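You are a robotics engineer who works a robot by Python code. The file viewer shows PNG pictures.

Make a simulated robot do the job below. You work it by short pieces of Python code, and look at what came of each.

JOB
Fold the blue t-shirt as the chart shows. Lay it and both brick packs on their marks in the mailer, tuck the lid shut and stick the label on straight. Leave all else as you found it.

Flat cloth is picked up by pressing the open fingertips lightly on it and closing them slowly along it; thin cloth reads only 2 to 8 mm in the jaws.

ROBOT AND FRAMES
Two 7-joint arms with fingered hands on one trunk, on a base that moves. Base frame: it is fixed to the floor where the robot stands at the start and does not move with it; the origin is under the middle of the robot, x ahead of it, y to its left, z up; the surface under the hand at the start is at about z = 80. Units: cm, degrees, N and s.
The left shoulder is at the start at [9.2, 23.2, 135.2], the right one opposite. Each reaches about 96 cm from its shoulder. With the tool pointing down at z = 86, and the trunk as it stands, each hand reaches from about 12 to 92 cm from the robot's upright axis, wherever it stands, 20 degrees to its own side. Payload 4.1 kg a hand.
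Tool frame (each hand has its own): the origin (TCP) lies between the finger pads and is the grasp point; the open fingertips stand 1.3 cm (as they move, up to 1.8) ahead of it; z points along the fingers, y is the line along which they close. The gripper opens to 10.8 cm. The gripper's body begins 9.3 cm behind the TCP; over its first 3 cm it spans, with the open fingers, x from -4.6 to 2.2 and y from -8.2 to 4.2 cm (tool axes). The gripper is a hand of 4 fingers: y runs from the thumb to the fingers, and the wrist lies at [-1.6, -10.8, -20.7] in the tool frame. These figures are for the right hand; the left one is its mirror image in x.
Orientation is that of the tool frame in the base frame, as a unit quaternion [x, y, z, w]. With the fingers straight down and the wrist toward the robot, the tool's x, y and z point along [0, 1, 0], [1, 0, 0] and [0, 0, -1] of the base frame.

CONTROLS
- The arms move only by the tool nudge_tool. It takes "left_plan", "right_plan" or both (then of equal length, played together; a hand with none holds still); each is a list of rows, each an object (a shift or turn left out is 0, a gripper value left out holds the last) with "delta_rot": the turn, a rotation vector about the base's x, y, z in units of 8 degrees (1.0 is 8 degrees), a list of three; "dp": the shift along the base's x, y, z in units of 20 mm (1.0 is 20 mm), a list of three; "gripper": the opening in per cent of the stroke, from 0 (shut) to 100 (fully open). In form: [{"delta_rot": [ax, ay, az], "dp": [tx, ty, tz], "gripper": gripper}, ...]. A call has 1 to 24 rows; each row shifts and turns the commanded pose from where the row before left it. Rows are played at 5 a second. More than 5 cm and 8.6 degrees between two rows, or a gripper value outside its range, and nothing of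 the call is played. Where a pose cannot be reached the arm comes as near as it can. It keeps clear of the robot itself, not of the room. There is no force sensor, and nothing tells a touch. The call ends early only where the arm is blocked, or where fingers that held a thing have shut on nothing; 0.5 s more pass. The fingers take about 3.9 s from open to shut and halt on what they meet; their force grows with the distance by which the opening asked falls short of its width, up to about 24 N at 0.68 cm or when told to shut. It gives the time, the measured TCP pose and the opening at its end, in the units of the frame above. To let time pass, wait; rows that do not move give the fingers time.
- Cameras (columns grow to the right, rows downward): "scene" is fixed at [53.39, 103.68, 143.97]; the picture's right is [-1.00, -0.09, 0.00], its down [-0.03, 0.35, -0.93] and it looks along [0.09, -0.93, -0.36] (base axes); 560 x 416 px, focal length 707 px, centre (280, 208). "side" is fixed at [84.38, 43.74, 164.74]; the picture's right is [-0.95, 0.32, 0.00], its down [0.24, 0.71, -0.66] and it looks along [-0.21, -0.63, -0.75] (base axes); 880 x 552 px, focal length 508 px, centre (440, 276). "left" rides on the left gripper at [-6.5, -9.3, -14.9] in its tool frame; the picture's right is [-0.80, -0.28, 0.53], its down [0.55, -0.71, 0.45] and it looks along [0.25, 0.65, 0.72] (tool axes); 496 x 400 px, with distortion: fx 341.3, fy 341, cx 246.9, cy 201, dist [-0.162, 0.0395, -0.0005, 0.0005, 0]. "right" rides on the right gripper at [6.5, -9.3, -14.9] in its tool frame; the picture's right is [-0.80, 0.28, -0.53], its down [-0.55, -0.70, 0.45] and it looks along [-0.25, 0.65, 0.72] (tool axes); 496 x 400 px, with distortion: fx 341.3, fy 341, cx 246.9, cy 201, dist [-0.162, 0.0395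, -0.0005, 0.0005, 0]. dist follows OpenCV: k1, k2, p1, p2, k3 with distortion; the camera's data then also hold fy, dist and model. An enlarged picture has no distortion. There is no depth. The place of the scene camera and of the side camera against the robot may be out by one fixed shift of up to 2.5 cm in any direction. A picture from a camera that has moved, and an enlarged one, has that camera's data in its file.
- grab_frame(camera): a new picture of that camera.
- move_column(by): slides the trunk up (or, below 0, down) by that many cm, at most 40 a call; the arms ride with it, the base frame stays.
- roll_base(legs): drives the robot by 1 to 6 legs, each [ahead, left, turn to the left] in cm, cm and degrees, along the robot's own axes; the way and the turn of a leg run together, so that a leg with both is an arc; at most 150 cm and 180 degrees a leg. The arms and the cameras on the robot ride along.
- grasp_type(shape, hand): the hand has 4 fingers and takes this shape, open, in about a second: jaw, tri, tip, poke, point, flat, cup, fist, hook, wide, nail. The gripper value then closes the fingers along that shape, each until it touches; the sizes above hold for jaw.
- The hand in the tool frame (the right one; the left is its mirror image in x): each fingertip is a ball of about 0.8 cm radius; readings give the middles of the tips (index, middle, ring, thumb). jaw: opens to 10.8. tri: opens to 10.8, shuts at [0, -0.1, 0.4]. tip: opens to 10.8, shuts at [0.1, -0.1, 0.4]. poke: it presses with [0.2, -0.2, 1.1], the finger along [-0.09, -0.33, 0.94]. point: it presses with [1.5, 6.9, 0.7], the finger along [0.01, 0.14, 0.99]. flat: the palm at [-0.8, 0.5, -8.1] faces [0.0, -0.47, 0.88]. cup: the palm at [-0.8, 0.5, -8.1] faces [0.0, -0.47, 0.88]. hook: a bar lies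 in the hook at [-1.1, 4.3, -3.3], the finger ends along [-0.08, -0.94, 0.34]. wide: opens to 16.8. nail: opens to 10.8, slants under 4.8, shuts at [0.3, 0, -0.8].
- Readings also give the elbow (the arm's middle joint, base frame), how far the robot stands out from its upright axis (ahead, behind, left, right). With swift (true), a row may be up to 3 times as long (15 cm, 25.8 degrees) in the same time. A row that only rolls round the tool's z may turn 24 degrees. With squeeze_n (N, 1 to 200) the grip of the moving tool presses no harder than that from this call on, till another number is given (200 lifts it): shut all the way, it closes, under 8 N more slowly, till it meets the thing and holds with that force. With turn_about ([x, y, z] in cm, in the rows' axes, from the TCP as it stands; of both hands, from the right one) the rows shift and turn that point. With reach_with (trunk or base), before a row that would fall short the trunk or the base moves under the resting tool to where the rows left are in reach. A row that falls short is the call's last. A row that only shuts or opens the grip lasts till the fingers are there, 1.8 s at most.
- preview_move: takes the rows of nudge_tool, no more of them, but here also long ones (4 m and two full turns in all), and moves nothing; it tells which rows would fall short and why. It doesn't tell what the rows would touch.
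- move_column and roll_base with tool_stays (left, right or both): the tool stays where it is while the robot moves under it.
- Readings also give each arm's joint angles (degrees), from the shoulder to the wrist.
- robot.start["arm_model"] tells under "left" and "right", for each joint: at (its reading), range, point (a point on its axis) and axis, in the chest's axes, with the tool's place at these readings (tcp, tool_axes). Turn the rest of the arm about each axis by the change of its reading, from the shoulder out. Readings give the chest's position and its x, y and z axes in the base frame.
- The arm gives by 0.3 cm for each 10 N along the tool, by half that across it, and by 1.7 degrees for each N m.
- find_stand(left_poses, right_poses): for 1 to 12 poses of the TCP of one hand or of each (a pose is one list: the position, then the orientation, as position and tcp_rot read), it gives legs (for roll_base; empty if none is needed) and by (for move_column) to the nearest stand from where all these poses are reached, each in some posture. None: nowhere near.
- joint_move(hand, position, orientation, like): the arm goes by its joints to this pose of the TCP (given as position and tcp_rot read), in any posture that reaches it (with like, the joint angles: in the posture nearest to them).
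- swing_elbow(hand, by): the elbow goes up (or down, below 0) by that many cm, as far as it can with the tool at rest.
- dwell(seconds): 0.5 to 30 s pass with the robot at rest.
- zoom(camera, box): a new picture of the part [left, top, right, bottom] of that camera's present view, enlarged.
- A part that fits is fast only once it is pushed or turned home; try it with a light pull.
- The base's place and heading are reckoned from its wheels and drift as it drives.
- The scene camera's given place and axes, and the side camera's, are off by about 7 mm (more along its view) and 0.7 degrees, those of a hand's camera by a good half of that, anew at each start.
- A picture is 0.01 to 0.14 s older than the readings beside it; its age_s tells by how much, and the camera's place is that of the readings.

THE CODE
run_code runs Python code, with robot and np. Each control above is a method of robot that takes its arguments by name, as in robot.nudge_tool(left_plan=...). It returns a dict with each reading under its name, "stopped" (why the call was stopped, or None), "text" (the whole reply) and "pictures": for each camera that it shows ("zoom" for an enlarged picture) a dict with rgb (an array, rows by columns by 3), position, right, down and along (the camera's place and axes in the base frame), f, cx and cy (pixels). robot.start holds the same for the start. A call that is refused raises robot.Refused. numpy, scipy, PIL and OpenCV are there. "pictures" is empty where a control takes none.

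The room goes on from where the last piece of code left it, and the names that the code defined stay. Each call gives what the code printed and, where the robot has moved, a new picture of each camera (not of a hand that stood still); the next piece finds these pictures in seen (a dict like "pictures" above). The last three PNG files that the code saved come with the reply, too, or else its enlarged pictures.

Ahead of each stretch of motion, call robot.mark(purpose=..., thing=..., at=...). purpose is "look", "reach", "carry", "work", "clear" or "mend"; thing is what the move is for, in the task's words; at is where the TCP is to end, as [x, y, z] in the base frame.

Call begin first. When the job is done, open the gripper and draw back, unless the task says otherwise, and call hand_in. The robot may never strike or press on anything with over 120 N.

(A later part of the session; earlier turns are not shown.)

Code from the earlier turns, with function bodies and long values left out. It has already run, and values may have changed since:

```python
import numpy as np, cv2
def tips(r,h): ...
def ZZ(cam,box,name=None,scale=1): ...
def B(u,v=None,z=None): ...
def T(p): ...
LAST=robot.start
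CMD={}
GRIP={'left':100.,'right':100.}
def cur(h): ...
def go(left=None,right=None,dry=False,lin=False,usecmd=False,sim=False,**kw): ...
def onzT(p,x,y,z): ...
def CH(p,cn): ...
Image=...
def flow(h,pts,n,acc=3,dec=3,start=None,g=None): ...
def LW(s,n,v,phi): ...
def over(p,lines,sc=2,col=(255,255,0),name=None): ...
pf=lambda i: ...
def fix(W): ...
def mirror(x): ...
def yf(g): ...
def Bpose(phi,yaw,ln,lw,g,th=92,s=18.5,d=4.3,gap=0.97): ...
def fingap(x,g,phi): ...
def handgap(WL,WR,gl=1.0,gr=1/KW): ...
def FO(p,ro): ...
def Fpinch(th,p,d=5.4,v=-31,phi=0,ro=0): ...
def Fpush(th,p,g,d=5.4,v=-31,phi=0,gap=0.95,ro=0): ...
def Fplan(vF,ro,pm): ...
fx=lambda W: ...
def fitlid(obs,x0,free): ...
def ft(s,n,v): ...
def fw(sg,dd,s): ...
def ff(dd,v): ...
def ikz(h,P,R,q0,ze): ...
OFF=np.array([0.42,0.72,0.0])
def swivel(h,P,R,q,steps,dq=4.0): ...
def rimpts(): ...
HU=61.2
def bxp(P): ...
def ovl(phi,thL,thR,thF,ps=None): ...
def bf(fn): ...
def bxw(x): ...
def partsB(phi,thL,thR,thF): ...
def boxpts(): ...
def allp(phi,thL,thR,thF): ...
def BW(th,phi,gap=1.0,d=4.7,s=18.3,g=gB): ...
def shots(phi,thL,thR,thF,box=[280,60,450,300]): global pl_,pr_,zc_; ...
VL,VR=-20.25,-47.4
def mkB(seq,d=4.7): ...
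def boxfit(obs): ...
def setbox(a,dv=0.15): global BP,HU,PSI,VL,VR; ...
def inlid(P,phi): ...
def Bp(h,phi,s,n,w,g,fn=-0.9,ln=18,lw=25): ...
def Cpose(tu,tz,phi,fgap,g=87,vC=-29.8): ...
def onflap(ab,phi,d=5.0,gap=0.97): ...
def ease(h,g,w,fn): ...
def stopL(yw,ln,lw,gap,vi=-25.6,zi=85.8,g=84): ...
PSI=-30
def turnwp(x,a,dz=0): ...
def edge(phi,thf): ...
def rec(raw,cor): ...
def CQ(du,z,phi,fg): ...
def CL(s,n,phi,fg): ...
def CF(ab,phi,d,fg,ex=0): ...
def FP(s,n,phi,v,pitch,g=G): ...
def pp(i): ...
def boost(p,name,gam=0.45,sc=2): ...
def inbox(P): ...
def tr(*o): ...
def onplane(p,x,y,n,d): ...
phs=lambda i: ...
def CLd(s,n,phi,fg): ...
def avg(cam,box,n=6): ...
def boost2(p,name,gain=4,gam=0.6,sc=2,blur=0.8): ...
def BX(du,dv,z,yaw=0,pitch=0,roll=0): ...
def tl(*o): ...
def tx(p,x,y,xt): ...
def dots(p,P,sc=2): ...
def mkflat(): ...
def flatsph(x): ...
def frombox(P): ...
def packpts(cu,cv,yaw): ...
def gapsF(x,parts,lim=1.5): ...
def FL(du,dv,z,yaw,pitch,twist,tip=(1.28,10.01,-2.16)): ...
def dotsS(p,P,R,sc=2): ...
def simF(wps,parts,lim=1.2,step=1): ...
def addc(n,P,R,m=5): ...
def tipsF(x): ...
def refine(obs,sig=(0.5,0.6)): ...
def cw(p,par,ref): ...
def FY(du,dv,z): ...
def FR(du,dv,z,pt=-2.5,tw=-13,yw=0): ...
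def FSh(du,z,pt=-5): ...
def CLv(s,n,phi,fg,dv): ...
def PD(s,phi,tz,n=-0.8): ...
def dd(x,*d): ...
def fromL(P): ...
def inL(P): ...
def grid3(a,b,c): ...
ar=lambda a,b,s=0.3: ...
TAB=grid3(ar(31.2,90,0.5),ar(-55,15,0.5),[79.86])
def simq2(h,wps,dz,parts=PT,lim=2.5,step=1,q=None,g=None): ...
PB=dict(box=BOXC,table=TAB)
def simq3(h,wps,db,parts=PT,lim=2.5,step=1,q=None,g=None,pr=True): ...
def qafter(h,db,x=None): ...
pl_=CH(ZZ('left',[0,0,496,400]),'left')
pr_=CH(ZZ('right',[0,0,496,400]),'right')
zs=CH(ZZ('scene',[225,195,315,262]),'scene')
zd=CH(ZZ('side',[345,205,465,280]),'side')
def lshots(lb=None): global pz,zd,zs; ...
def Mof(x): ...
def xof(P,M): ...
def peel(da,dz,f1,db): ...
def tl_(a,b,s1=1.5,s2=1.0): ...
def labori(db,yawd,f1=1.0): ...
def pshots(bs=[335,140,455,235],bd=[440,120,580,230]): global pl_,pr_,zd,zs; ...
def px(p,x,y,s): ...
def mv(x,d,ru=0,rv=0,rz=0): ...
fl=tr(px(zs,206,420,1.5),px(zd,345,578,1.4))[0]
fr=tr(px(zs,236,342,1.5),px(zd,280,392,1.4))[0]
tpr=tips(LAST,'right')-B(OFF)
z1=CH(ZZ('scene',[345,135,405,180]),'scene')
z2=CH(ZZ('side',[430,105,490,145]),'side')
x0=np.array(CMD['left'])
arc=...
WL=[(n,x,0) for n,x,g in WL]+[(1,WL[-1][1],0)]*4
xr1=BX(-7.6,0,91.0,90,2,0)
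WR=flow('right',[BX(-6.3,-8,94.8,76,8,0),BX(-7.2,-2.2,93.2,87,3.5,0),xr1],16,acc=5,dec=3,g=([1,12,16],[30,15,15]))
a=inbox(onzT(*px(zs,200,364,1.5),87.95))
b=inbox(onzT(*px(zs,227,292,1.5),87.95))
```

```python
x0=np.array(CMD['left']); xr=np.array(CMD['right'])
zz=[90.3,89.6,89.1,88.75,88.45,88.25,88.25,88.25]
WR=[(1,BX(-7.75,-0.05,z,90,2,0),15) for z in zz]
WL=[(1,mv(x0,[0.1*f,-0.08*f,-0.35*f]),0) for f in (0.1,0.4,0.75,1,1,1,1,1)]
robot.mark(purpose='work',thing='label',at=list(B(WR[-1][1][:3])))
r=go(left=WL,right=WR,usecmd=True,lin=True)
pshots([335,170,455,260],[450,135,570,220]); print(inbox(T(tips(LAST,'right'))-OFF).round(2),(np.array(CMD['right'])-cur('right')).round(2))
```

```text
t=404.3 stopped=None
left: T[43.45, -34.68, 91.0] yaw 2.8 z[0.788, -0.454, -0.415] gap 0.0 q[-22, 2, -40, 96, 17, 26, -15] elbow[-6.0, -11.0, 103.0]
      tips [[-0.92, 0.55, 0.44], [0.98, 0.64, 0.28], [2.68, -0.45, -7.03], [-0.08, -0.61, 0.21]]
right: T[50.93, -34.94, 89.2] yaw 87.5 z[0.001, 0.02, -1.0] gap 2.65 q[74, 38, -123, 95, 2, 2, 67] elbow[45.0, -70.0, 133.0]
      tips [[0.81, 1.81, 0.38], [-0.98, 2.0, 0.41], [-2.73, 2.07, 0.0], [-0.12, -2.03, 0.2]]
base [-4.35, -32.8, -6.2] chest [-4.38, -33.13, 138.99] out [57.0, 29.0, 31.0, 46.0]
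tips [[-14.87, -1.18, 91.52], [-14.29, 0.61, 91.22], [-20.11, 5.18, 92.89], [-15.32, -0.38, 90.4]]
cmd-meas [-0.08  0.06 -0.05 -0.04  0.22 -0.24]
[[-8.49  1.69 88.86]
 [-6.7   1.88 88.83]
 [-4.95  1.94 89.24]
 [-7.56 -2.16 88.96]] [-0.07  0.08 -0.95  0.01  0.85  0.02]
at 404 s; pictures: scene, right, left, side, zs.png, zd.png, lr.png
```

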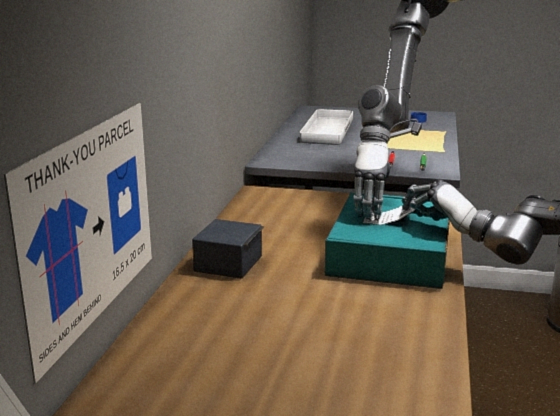

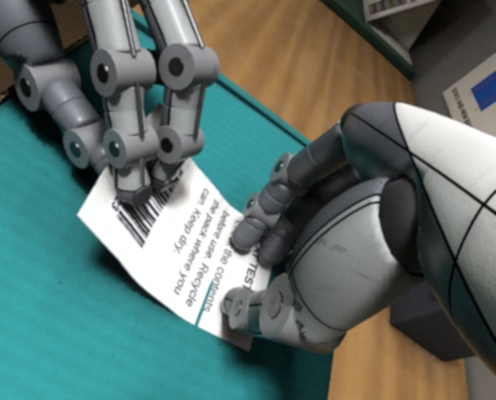

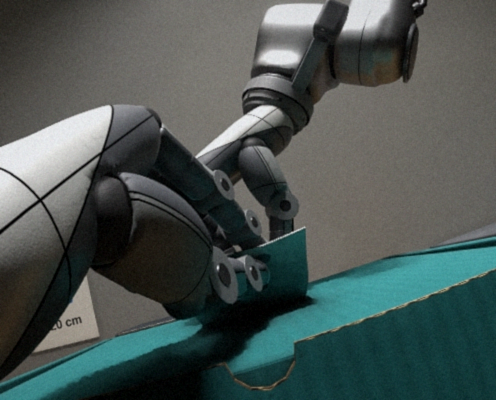

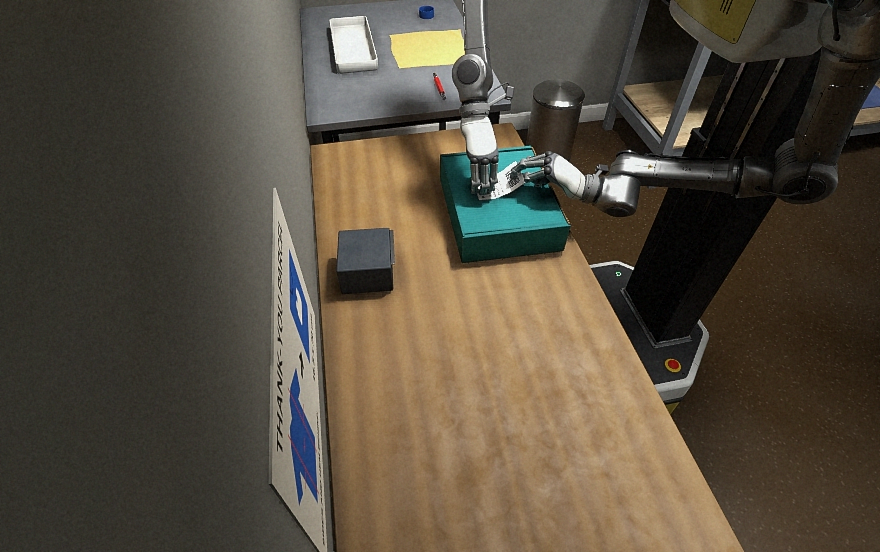

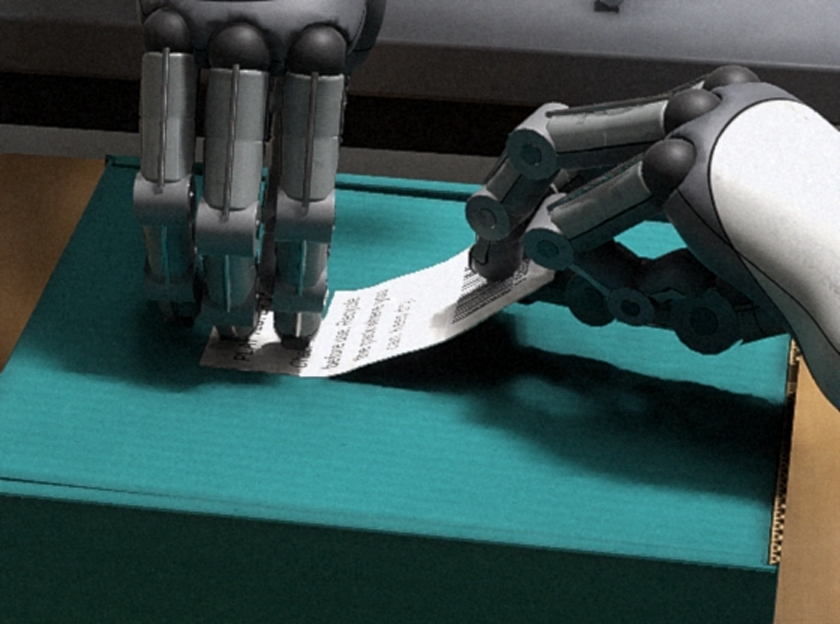

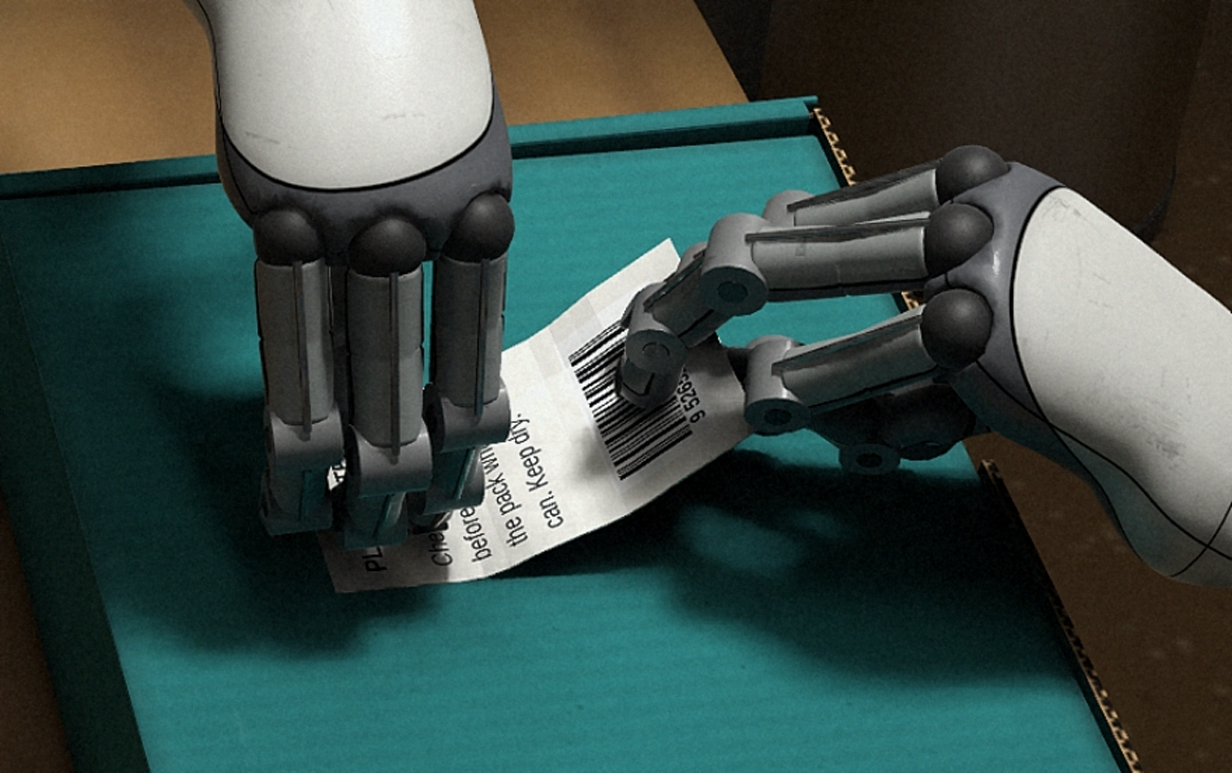

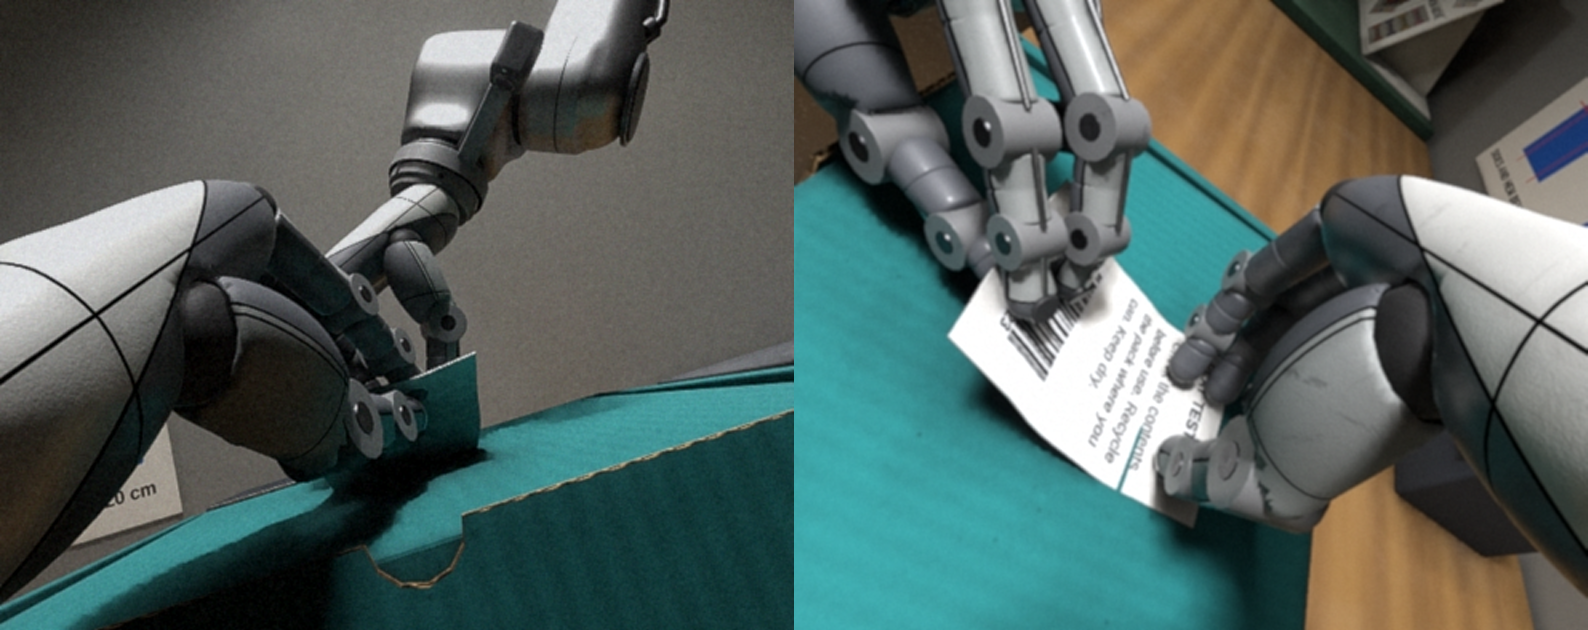

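```python
x0=np.array(CMD['left']); xr=np.array(CMD['right'])
dl=[(0,0,0.05,8),(-0.1,0,0.15,15),(-0.3,0.05,0.2,18),(-0.8,0.2,0.25,20),(-1.6,0.5,0.3,20),(-2.6,0.9,0.45,20),(-3.7,1.4,0.7,20),(-4.7,2.0,1.1,22),(-5.4,2.6,1.6,24),(-5.8,3.0,2.0,26)]
WL=[(1,mv(x0,d[:3]),d[3]) for d in dl]
WR=[(1,dd(xr,0,0,z),15) for z in [0.25]+[0.5]*9]
simq3('left',WL,(0,0,0),parts=PB,step=2,lim=2)
robot.mark(purpose='clear',thing='label',at=list(B(WL[-1][1][:3])))
r=go(left=WL,right=WR,usecmd=True,lin=True)
pshots([335,170,455,260],[450,135,570,220]); print(inbox(T(tips(LAST,'right'))-OFF).round(2),(np.array(CMD['right'])-cur('right')).round(2))
```

```text
1 [43.3, -34.6, 91.1, -23.7, 64.9, -13.8] 15 [-22, 1, -40, 96, 17, 26, -15] 0.0 0.0 el [ -7. -12. 103.] {'thumb-box': 0.1} {}
   3 [42.6, -34.4, 91.2, -23.7, 64.9, -13.8] 20 [-23, 2, -41, 97, 17, 27, -15] 0.0 0.0 el [ -7. -12. 103.] {'thumb-box': 0.0} {}
   5 [40.8, -33.6, 91.4, -23.7, 64.9, -13.8] 20 [-25, 3, -41, 99, 16, 27, -14] 0.0 0.0 el [ -9. -11. 103.] {'thumb-box': 0.2} {}
   7 [38.8, -32.4, 92.0, -23.7, 64.9, -13.8] 22 [-28, 6, -42, 102, 16, 28, -14] 0.0 0.0 el [-11. -10. 104.] {'thumb-box': 0.8} {}
   9 [37.7, -31.4, 93.0, -23.7, 64.9, -13.8] 26 [-30, 7, -42, 105, 15, 27, -14] 0.0 0.0 el [-12.  -9. 105.] {'thumb-box': 1.6} {}
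t=405.9 stopped=stopped in row 5 (right hand): the held thing left the tool; the commanded pose is now the measured one
left: T[43.1, -34.45, 91.18] yaw 2.8 z[0.787, -0.455, -0.417] gap 2.94 q[-23, 2, -41, 97, 16, 26, -15] elbow[-7.0, -11.0, 103.0]
      tips [[-0.89, 1.76, 0.41], [0.99, 1.78, 0.48], [2.68, -0.8, -6.07], [0.0, -2.37, 0.25]]
right: T[50.85, -34.7, 89.35] yaw 87.5 z[-0.005, 0.024, -1.0] gap 2.46 q[75, 38, -123, 96, 2, 1, 67] elbow[45.0, -70.0, 133.0]
      tips [[0.89, 1.98, 0.52], [-1.04, 2.06, 0.38], [-2.73, 2.07, 0.0], [-0.06, -2.29, 0.32]]
base [-4.34, -32.79, -6.1] chest [-4.0, -33.05, 138.95] out [57.0, 29.0, 31.0, 46.0]
tips [[-14.67, -0.88, 92.76], [-13.94, 0.8, 92.31], [-19.86, 4.97, 92.38], [-16.46, -0.19, 89.0]]
cmd-meas [-5.4   3.08  1.77 -0.03  0.35 -0.19]
[[-8.66  2.1  88.88]
 [-6.73  2.18 89.01]
 [-5.04  2.18 89.38]
 [-7.71 -2.17 88.98]] [ 0.01 -0.16 -0.6   0.    0.65 -0.35]
at 407 s; pictures: scene, left, side, zs.png, zd.png, lr.png
```

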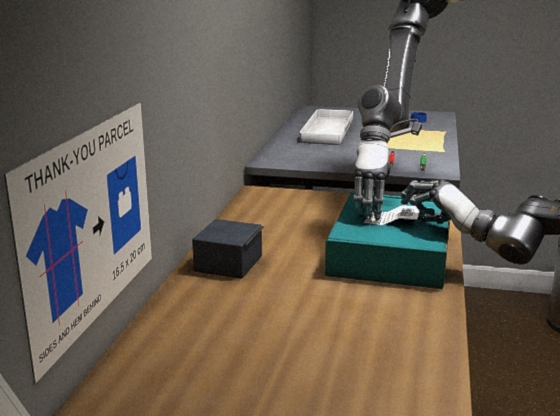

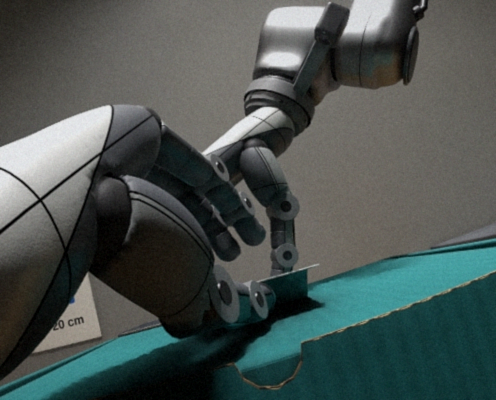

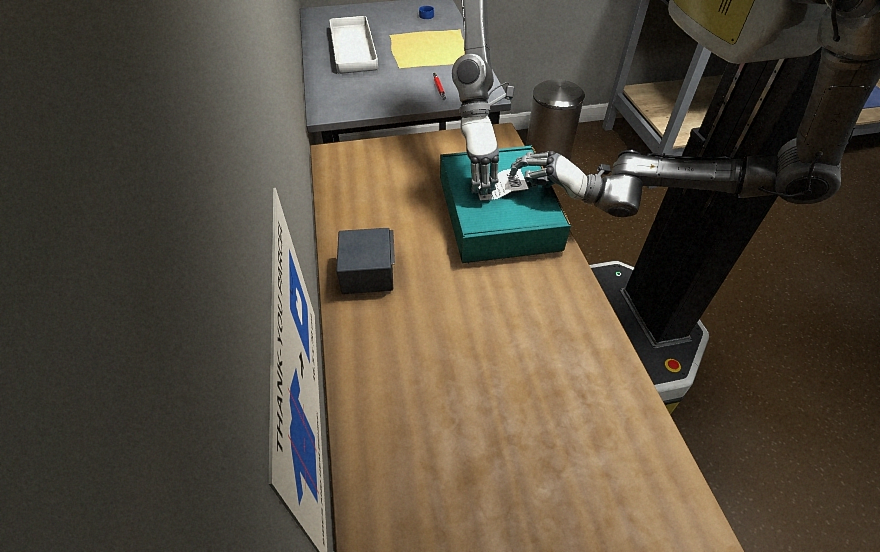

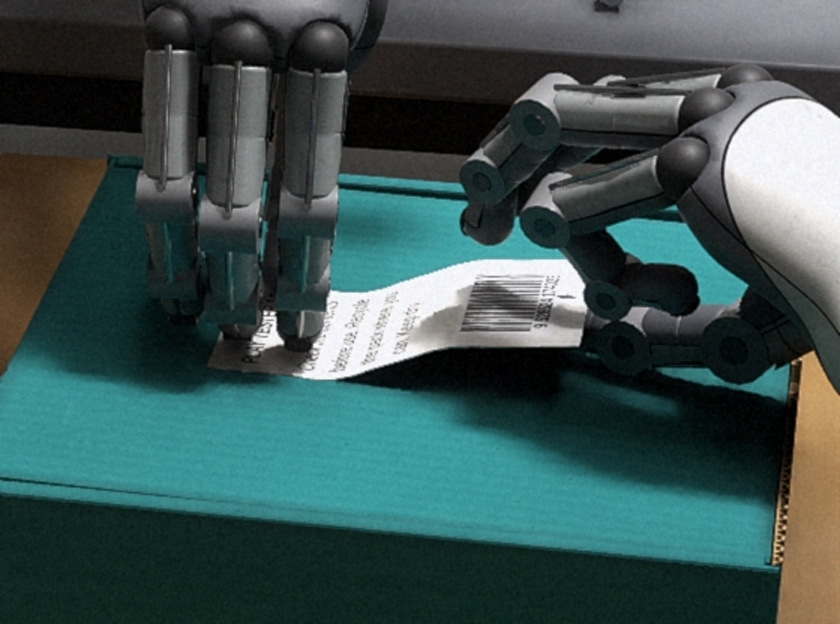

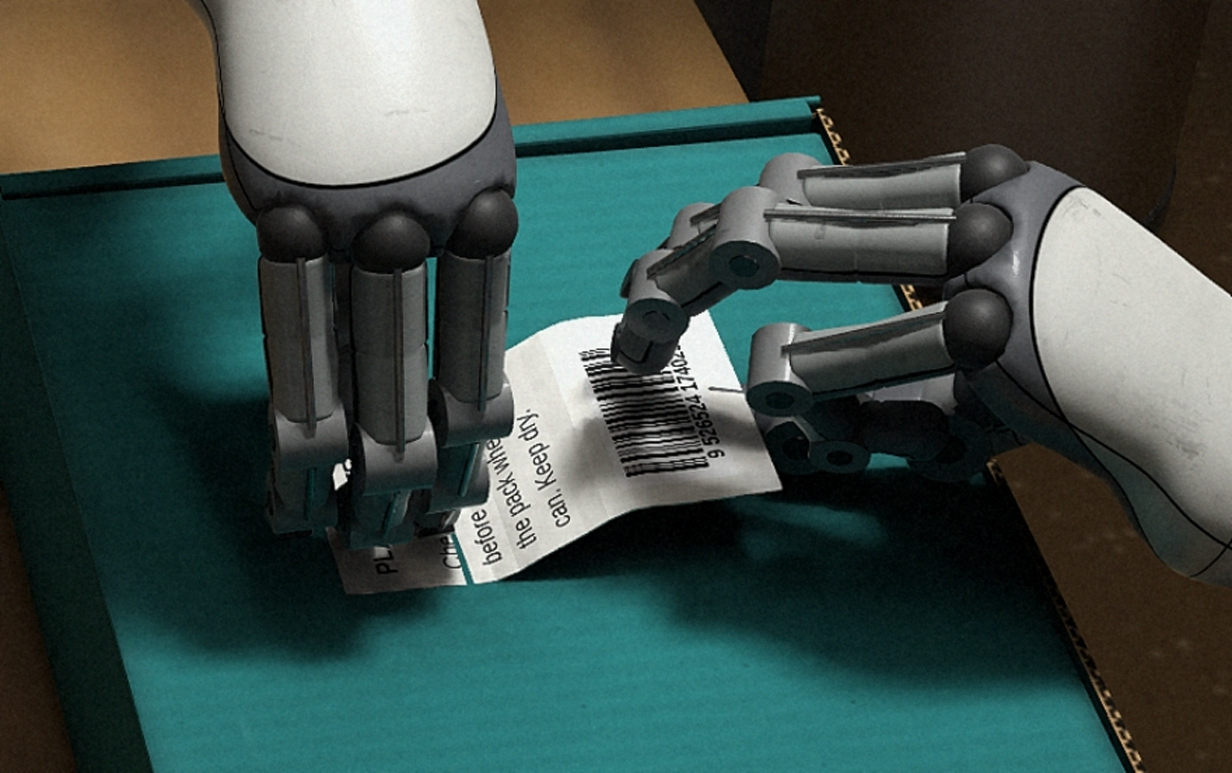

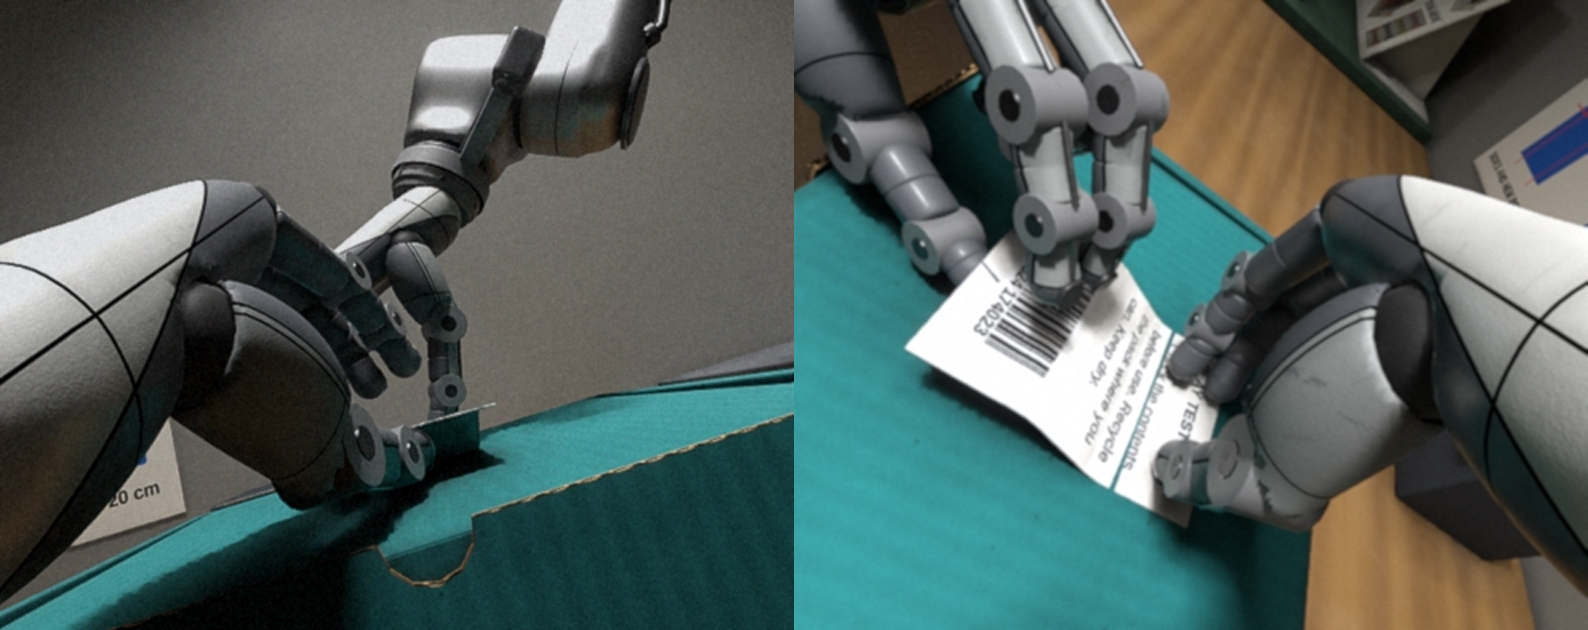

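```python
for h in CMD: CMD[h]=np.array(cur(h))
GRIP['left']=20; GRIP['right']=15
x0=np.array(CMD['left']); xr=np.array(CMD['right'])
dl=[(0,0,0.05),(-0.15,0.03,0.12),(-0.5,0.1,0.2),(-1.0,0.25,0.25),(-1.7,0.5,0.3),(-2.6,0.9,0.45),(-3.6,1.4,0.75),(-4.4,2.0,1.2),(-4.9,2.5,1.6)]
WL=[(1,mv(x0,d),20) for d in dl]
WR=[(1,dd(xr,0,0,z),15) for z in [-0.25]+[-0.4]*8]
robot.mark(purpose='clear',thing='label',at=list(B(WL[-1][1][:3])))
r=go(left=WL,right=WR,usecmd=True,lin=True)
pshots([335,170,455,260],[450,135,570,220]); print(inbox(T(tips(LAST,'right'))-OFF).round(2),(np.array(CMD['right'])-cur('right')).round(2))
```

```text
t=409.6 stopped=None
left: T[38.25, -31.83, 92.71] yaw 3.0 z[0.789, -0.452, -0.416] gap 2.35 q[-30, 6, -42, 104, 15, 27, -14] elbow[-11.0, -9.0, 105.0]
      tips [[-0.89, 1.76, 0.41], [1.0, 1.93, 0.37], [2.69, -0.77, -6.02], [0.25, -1.86, 0.31]]
right: T[50.82, -34.51, 89.28] yaw 87.5 z[-0.005, 0.026, -1.0] gap 2.57 q[74, 38, -123, 95, 2, 2, 67] elbow[45.0, -70.0, 133.0]
      tips [[0.89, 1.98, 0.52], [-1.04, 2.06, 0.38], [-2.73, 2.07, 0.0], [-0.11, -2.1, 0.34]]
base [-4.35, -32.79, -6.2] chest [-4.18, -32.97, 138.98] out [57.0, 29.0, 32.0, 46.0]
tips [[-19.62, 1.54, 94.29], [-18.91, 3.28, 94.01], [-24.77, 7.36, 93.91], [-21.03, 2.45, 90.89]]
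cmd-meas [ 0.05  0.08  0.07 -0.18 -0.05 -0.  ]
[[-8.71  2.29 88.82]
 [-6.77  2.36 88.95]
 [-5.08  2.36 89.32]
 [-7.7  -1.8  88.89]] [ 0.03 -0.19 -0.33 -0.   -0.11 -0.01]
at 410 s; pictures: scene, left, side, zs.png, zd.png, lr.png
```

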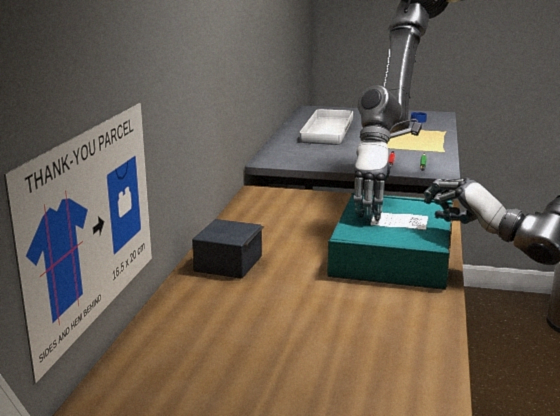

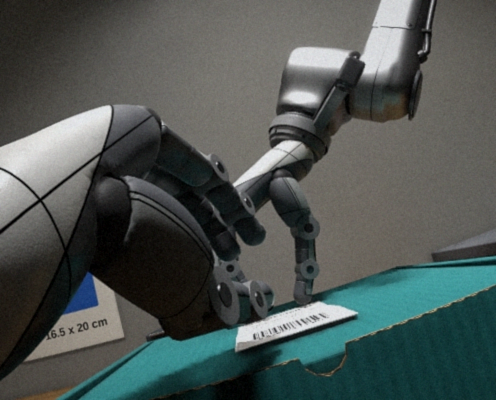

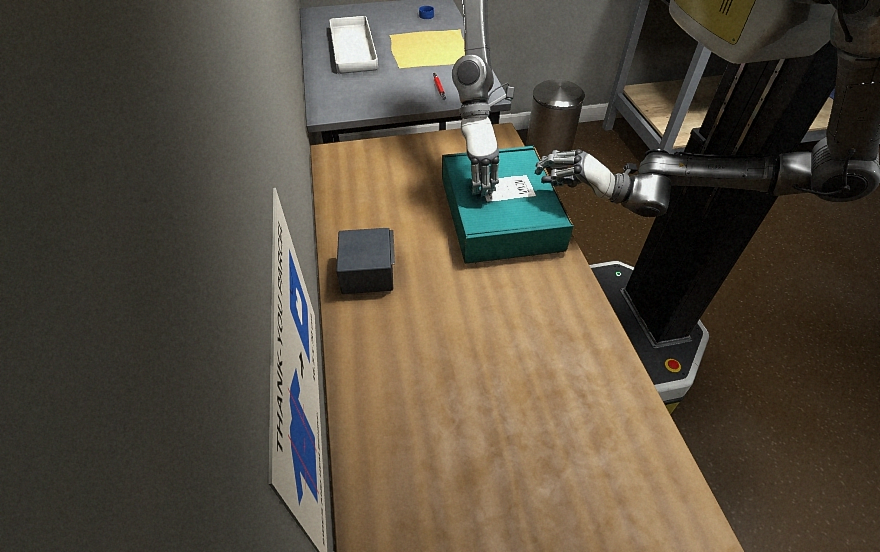

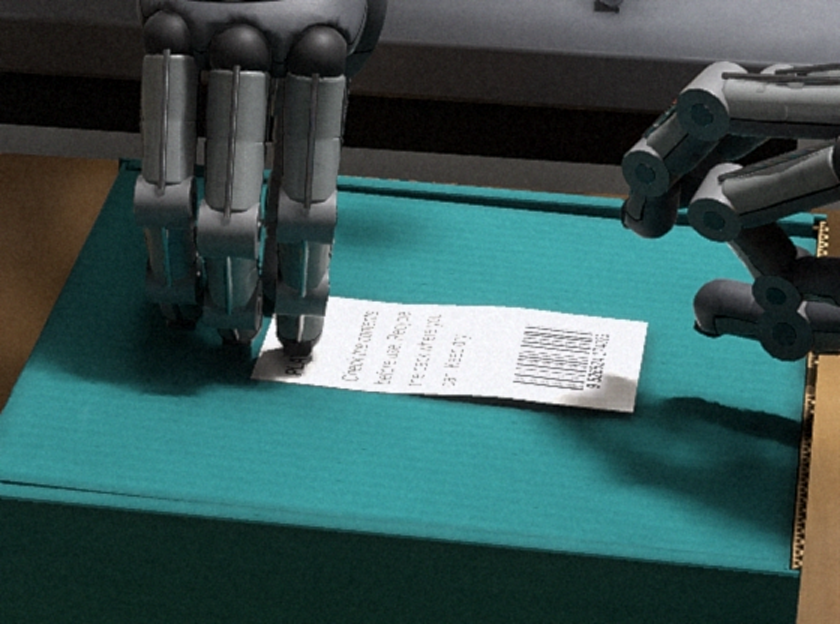

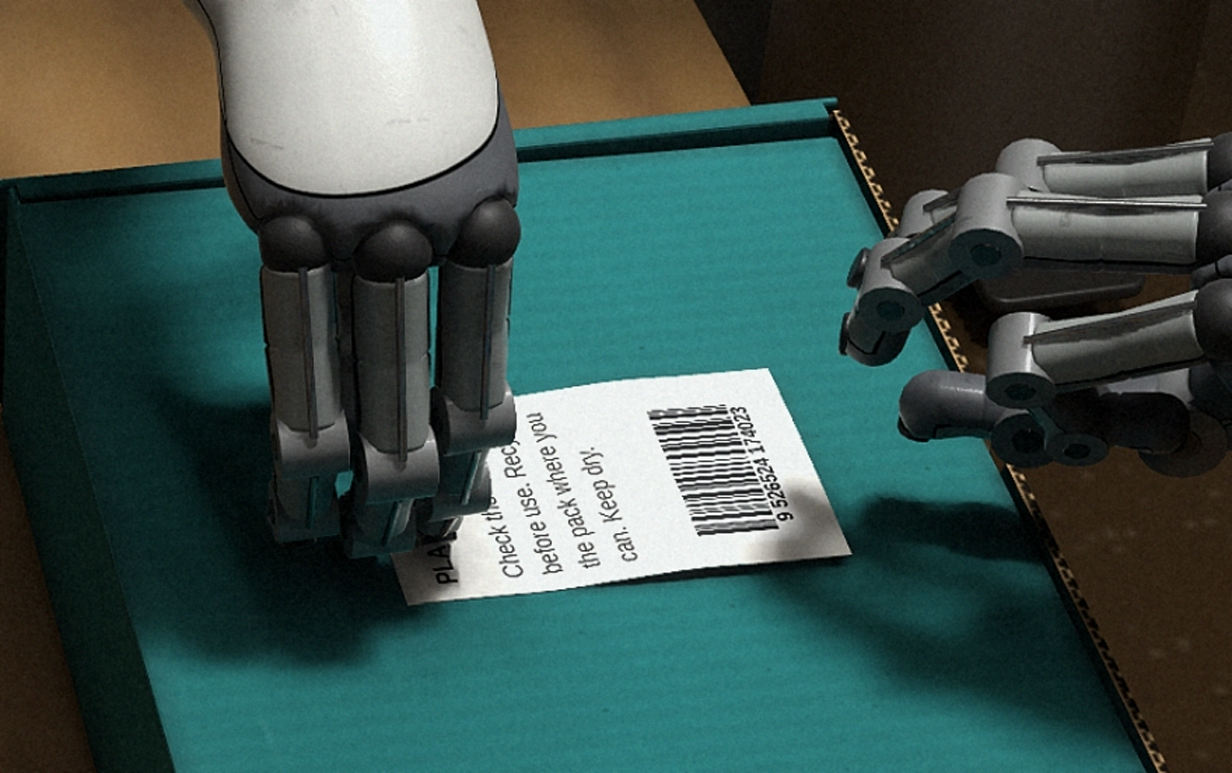

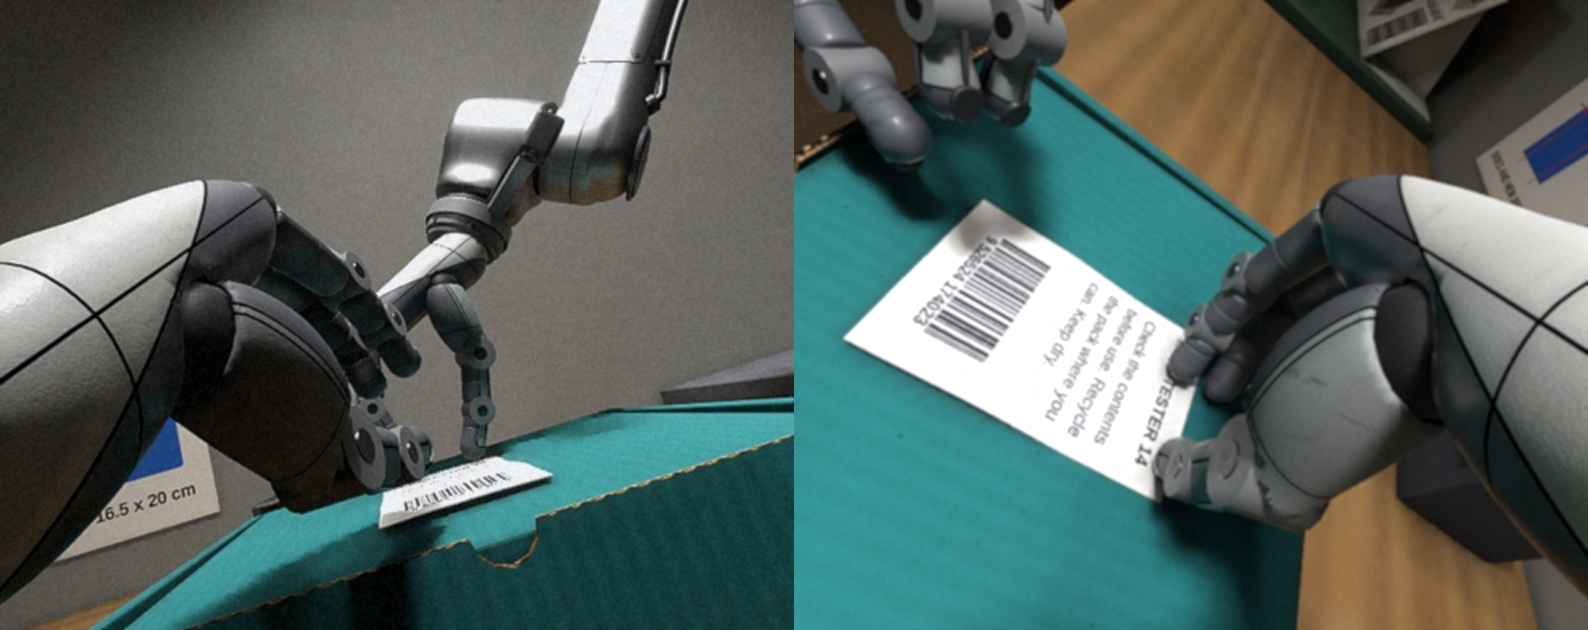

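```python
bd=avg('side',[430,135,590,270],3); bs=avg('scene',[315,180,465,295],3)
for p,n in((bd,'bd'),(bs,'bs')):
    q=dict(p); q['rgb']=np.clip((p['rgb']/255*1.1)**0.7*255,0,255).astype(np.uint8); over(q,[],sc=2,name=n,col=(255,0,0))
c={}
c['farL']=tr(px(zs,251,378,1.5),px(zd,409,605,1.4))[0]; c['freeL']=tr(px(zs,633,411,1.5),px(zd,852,554,1.4))[0]; c['freeR']=tr(px(zs,647,321,1.5),px(zd,768,368,1.4))[0]
print(c); print('kinkL',tr(px(zs,500,398,1.5),px(zd,700,566,1.4)))
print(np.degrees(np.arctan2(*(c['farL']-c['freeL'])[[1,0]])),np.degrees(np.arctan2((c['freeR']-c['freeL'])[0],(c['freeL']-c['freeR'])[1])))
```

```text
{'farL': array([-7.49,  4.5 , 87.99]), 'freeL': array([-18.92,   4.39,  88.01]), 'freeR': array([-18.86,  -3.18,  88.05])}
kinkL (array([-15.  ,   4.26,  88.01]), array([0.03, 0.03]))
0.5513859302083016 0.45411820144752146
at 410 s; pictures: bd.png, bs.png
```

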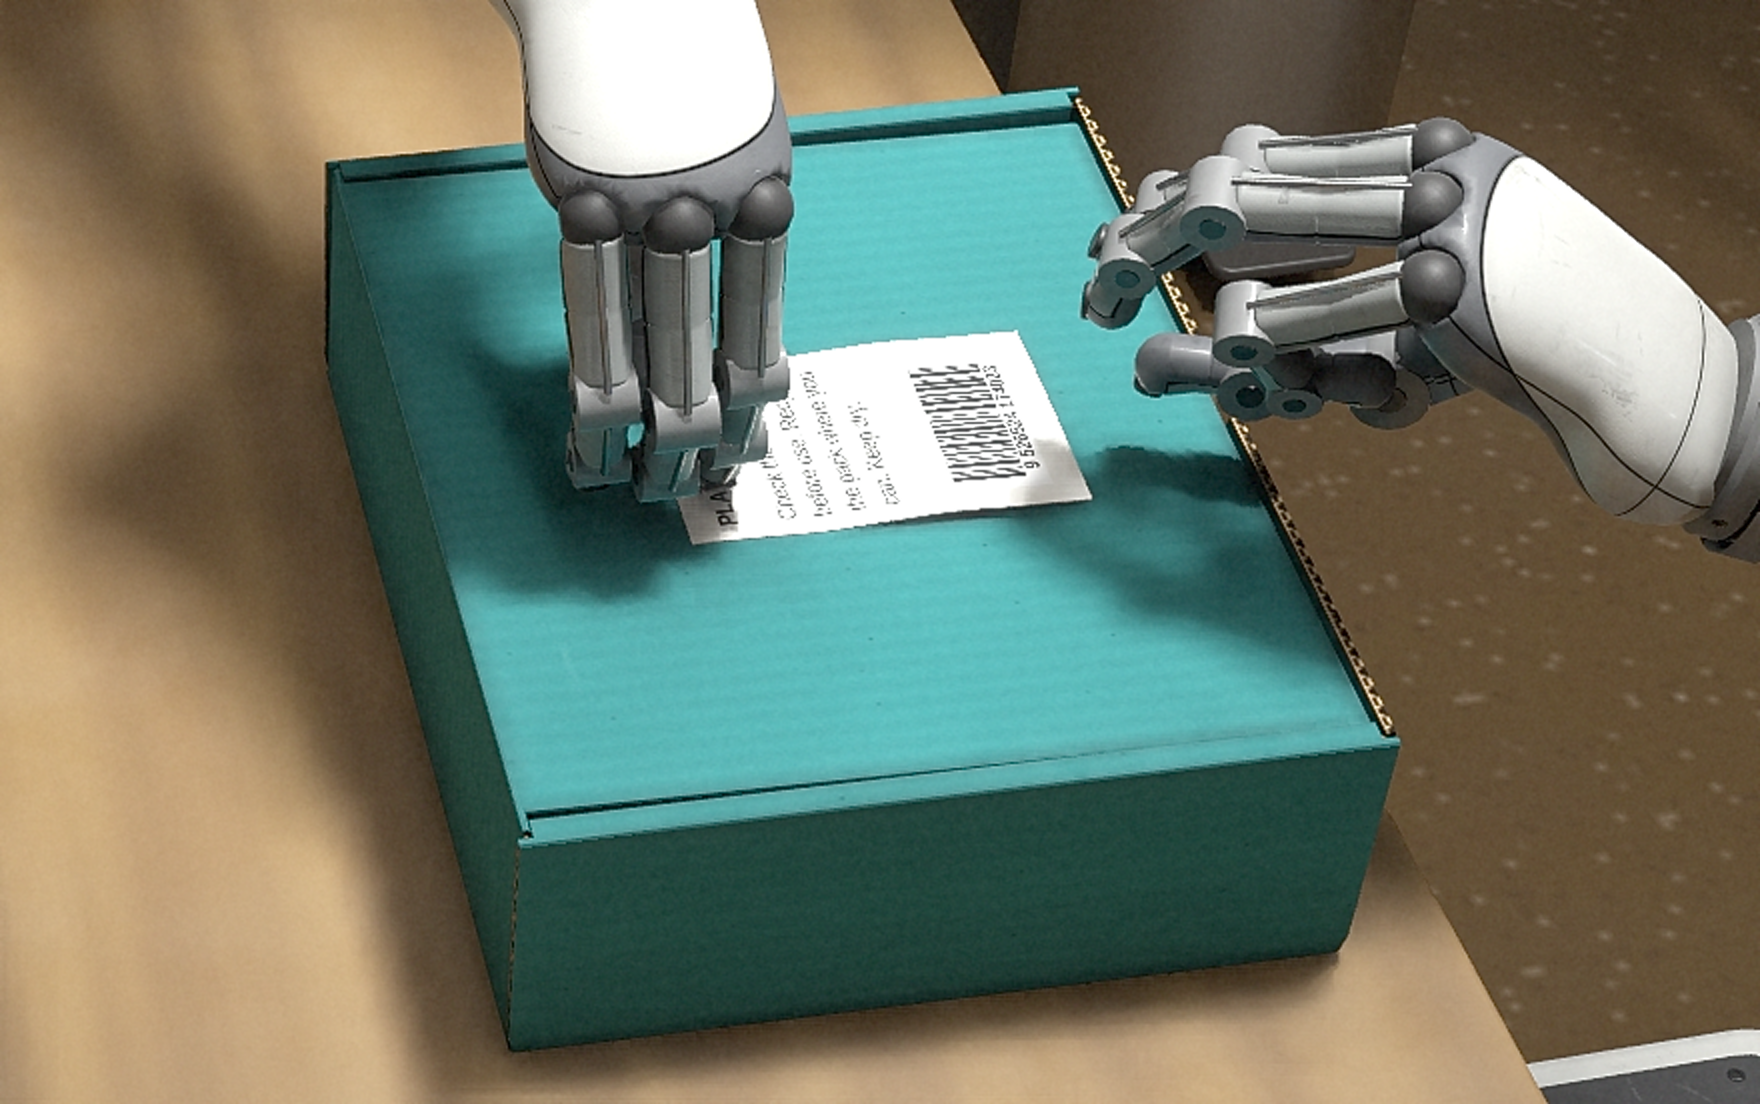

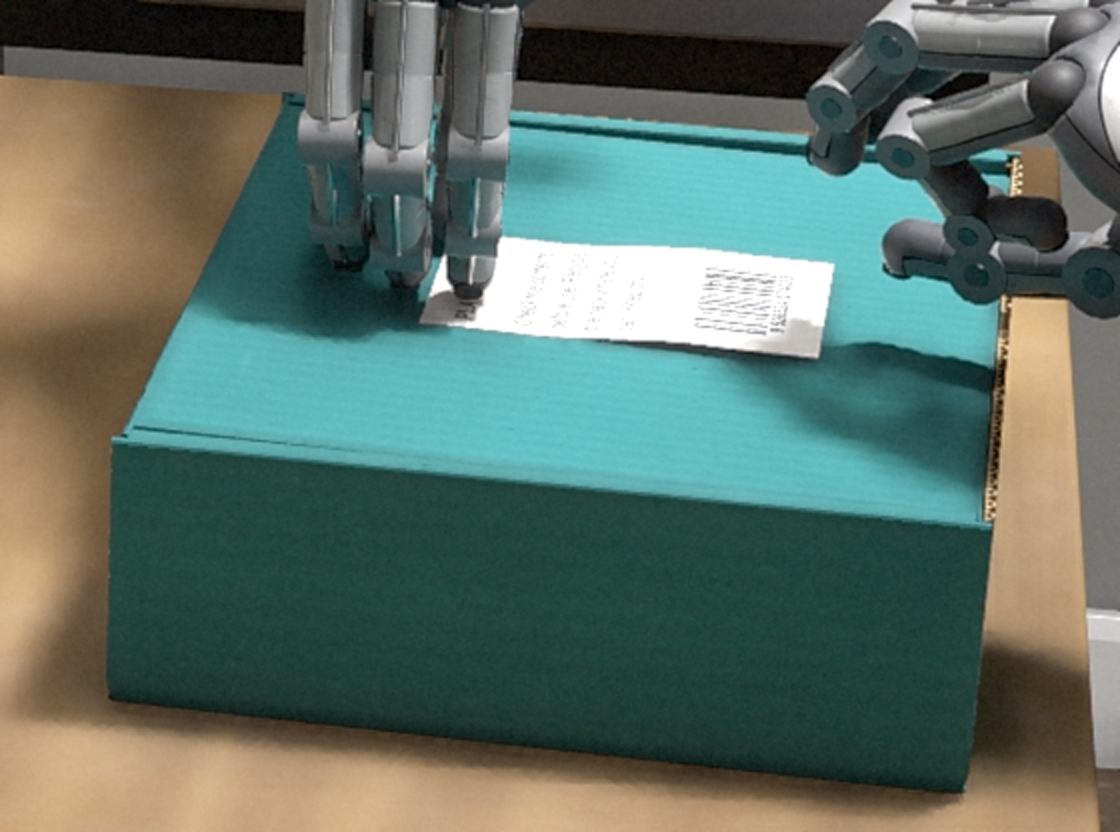

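```python
cw={k:frombox(v) for k,v in c.items()}
obs=[px(bd,325,162,2)+('RBt',),px(bd,1079,88,2)+('RFt',),px(bd,518,845,2)+('LBt',),px(bd,1399,739,2)+('LFt',),px(bs,111,439,2)+('LBt',),px(bs,992,525,2)+('LFt',),px(bs,283,93,2)+('RBt',),px(bs,1021,155,2)+('RFt',)]
a,e=boxfit(obs); print(a,e,(HU,(VL+VR)/2,PSI))
setbox(a,0.0)
c={k:inbox(v).round(2) for k,v in cw.items()}; print(c)
print(np.degrees(np.arctan2(*(c['farL']-c['freeL'])[[1,0]])),np.degrees(np.arctan2((c['freeR']-c['freeL'])[0],(c['freeL']-c['freeR'])[1])))
print('centre',(c['farL']+c['freeR'])/2)
print('lid front R',tr(px(bd,1075,123,2),px(bs,1010,174,2)))
print(inbox(T(tips(LAST,'right'))-OFF).round(2))
```

```text
[ 57.59 -35.64  -2.26] 0.1 (58.19, -35.86, -2.45)
{'farL': array([-6.87,  4.33, 87.99]), 'freeL': array([-18.3 ,   4.26,  88.01]), 'freeR': array([-18.26,  -3.31,  88.05])}
0.35088840112723524 0.3027489895564843
centre [-12.565   0.51   88.02 ]
lid front R (array([-23.13, -13.65,  87.6 ]), array([0.05, 0.05]))
[[-8.09  2.12 88.82]
 [-6.16  2.19 88.95]
 [-4.47  2.18 89.32]
 [-7.1  -1.97 88.89]]
at 410 s; pictures: none, as the robot has not moved
```

```python
BOXC=frombox(np.vstack([grid3(ar(-23.45,0.19),ar(-14.93,14.93),[87.9]),grid3([-23.45,0.19],ar(-14.93,14.93),ar(79.9,87.9)),grid3(ar(-23.45,0.19),[-14.93,14.93],ar(79.9,87.9))])); PB=dict(box=BOXC,table=TAB)
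xr=np.array(CMD['right']); u0,v0,_=inbox(xr[:3]-OFF); print(u0,v0)
seq=[(u0,v0,89.8,17),(u0-0.3,v0+0.1,90.6,17),(-8.9,0.45,90.5,17),(-9.1,0.5,89.7,17),(-9.1,0.5,89.1,17),(-9.1,0.5,88.7,17),(-9.1,0.5,88.7,17),(-9.1,0.5,88.7,17),
     (-9.1,0.5,89.8,19),(-9.9,0.5,90.8,19),(-12.2,0.5,90.7,19),(-12.7,0.5,89.7,19),(-12.7,0.5,89.05,19),(-12.7,0.5,88.65,19),(-12.7,0.5,88.65,19),(-12.7,0.5,88.65,19),
     (-12.7,0.5,89.75,21),(-13.6,0.5,90.75,21),(-16.0,0.5,90.65,21),(-16.5,0.5,89.65,21),(-16.5,0.5,89.0,21),(-16.5,0.5,88.6,21),(-16.5,0.5,88.6,21),(-16.5,0.5,88.6,21)]
WR=[(1,BX(u,v,z,90,1.6,0),g) for u,v,z,g in seq]
x0=np.array(CMD['left'])
WL=flow('left',[dd(x0,-0.5,4,3.5,2,-3,3),[38.5,-10,102,-10,45,0]],18,acc=3,dec=5,g=([1,4,18],[20,24,100]))
WL=WL+[(1,WL[-1][1],100)]*6
print(handgap(WL,WR)); simq3('left',WL,(0,0,0),parts=PB,step=4,lim=2); simq3('right',WR,(0,0,0),parts=PB,step=8,lim=0)
robot.mark(purpose='work',thing='label',at=list(B(WR[-1][1][:3])))
r=go(left=WL,right=WR,usecmd=True,lin=True)
pshots([335,170,455,260],[450,135,570,220]); print(inbox(T(tips(LAST,'right'))-OFF).round(2),(np.array(CMD['right'])-cur('right')).round(2))
```

```text
-7.161810363356159 -0.062329720263155364
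[8.2, 8.1, 7.0, 7.2, 7.4, 7.9, 8.6, 9.6, 10.5, 11.0, 11.3, 12.9, 14.7, 16.2, 17.2, 18.0, 18.2, 17.9, 17.7, 18.0, 18.3, 18.4, 18.4, 18.4]
   3 [37.8, -28.6, 95.7, -22.1, 62.3, -11.3] 24 [-34, 8, -39, 113, 13, 19, -14] 0.0 0.0 el [-14.  -9. 106.] {} {}
   7 [37.8, -22.5, 98.9, -18.6, 57.1, -7.2] 46 [-38, 9, -33, 125, 11, 6, -13] 0.0 0.0 el [-17.  -8. 107.] {} {}
   11 [38.0, -16.0, 101.2, -14.3, 51.0, -3.3] 67 [-40, 9, -26, 134, 8, -6, -11] 0.0 0.0 el [-18.  -8. 108.] {} {}
   15 [38.4, -10.9, 102.0, -10.6, 45.9, -0.5] 89 [-40, 9, -19, 138, 7, -15, -8] 0.0 0.0 el [-18.  -7. 108.] {} {}
   19 [38.5, -10.0, 102.0, -10.0, 45.0, 0.0] 100 [-40, 9, -18, 138, 7, -17, -8] 0.0 0.0 el [-17.  -7. 108.] {} {}
   23 [38.5, -10.0, 102.0, -10.0, 45.0, 0.0] 100 [-40, 9, -18, 138, 7, -17, -8] 0.0 0.0 el [-17.  -7. 108.] {} {}
   7 [48.9, -34.1, 88.7, 87.7, 1.6, 0.0] 17 [73, 38, -122, 97, 1, -1, 66] 0.0 0.0 el [ 44. -70. 132.] {'middle-box': -0.5, 'index-box': -0.5, 'thumb-box': -0.5, 'ring-box': -0.1} {}
   15 [45.3, -33.9, 88.6, 87.7, 1.6, 0.0] 19 [71, 39, -122, 102, -2, -6, 67] 0.0 0.0 el [ 43. -71. 131.] {'middle-box': -0.6, 'index-box': -0.5, 'thumb-box': -0.5, 'ring-box': -0.1} {}
   23 [41.5, -33.8, 88.6, 87.7, 1.6, 0.0] 21 [69, 40, -122, 108, -4, -12, 67] 0.0 0.0 el [ 42. -72. 130.] {'middle-box': -0.6, 'index-box': -0.6, 'thumb-box': -0.6, 'ring-box': -0.2} {}
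t=414.5 stopped=None
left: T[38.44, -10.11, 101.94] yaw -10.0 z[0.697, -0.126, -0.706] gap 10.56 q[-40, 11, -19, 137, 2, -14, -2] elbow[-17.0, -5.0, 108.0]
      tips [[-0.97, 6.1, 0.43], [0.89, 6.18, 0.37], [2.69, -0.77, -6.02], [0.7, -6.15, 0.19]]
right: T[41.55, -33.79, 89.07] yaw 87.8 z[0.003, 0.024, -1.0] gap 3.67 q[70, 40, -122, 110, -3, -14, 66] elbow[43.0, -72.0, 130.0]
      tips [[0.91, 2.48, 0.43], [-0.99, 2.51, 0.42], [-2.76, 2.64, 0.09], [-0.23, -2.58, 0.22]]
base [-4.35, -32.8, -6.2] chest [-4.21, -32.99, 139.0] out [50.0, 29.0, 34.0, 47.0]
tips [[-16.1, 22.44, 105.96], [-15.83, 24.28, 106.06], [-24.93, 27.35, 105.63], [-24.61, 25.28, 97.45]]
cmd-meas [ 0.06  0.11  0.06  0.12 -0.12  0.16]
[[-17.4    2.96  88.7 ]
 [-15.5    3.    88.71]
 [-13.73   3.12  89.05]
 [-16.26  -2.1   88.79]] [-0.01  0.02 -0.47 -0.03  0.21  0.11]
at 415 s; pictures: scene, right, left, side, zs.png, zd.png, lr.png
```

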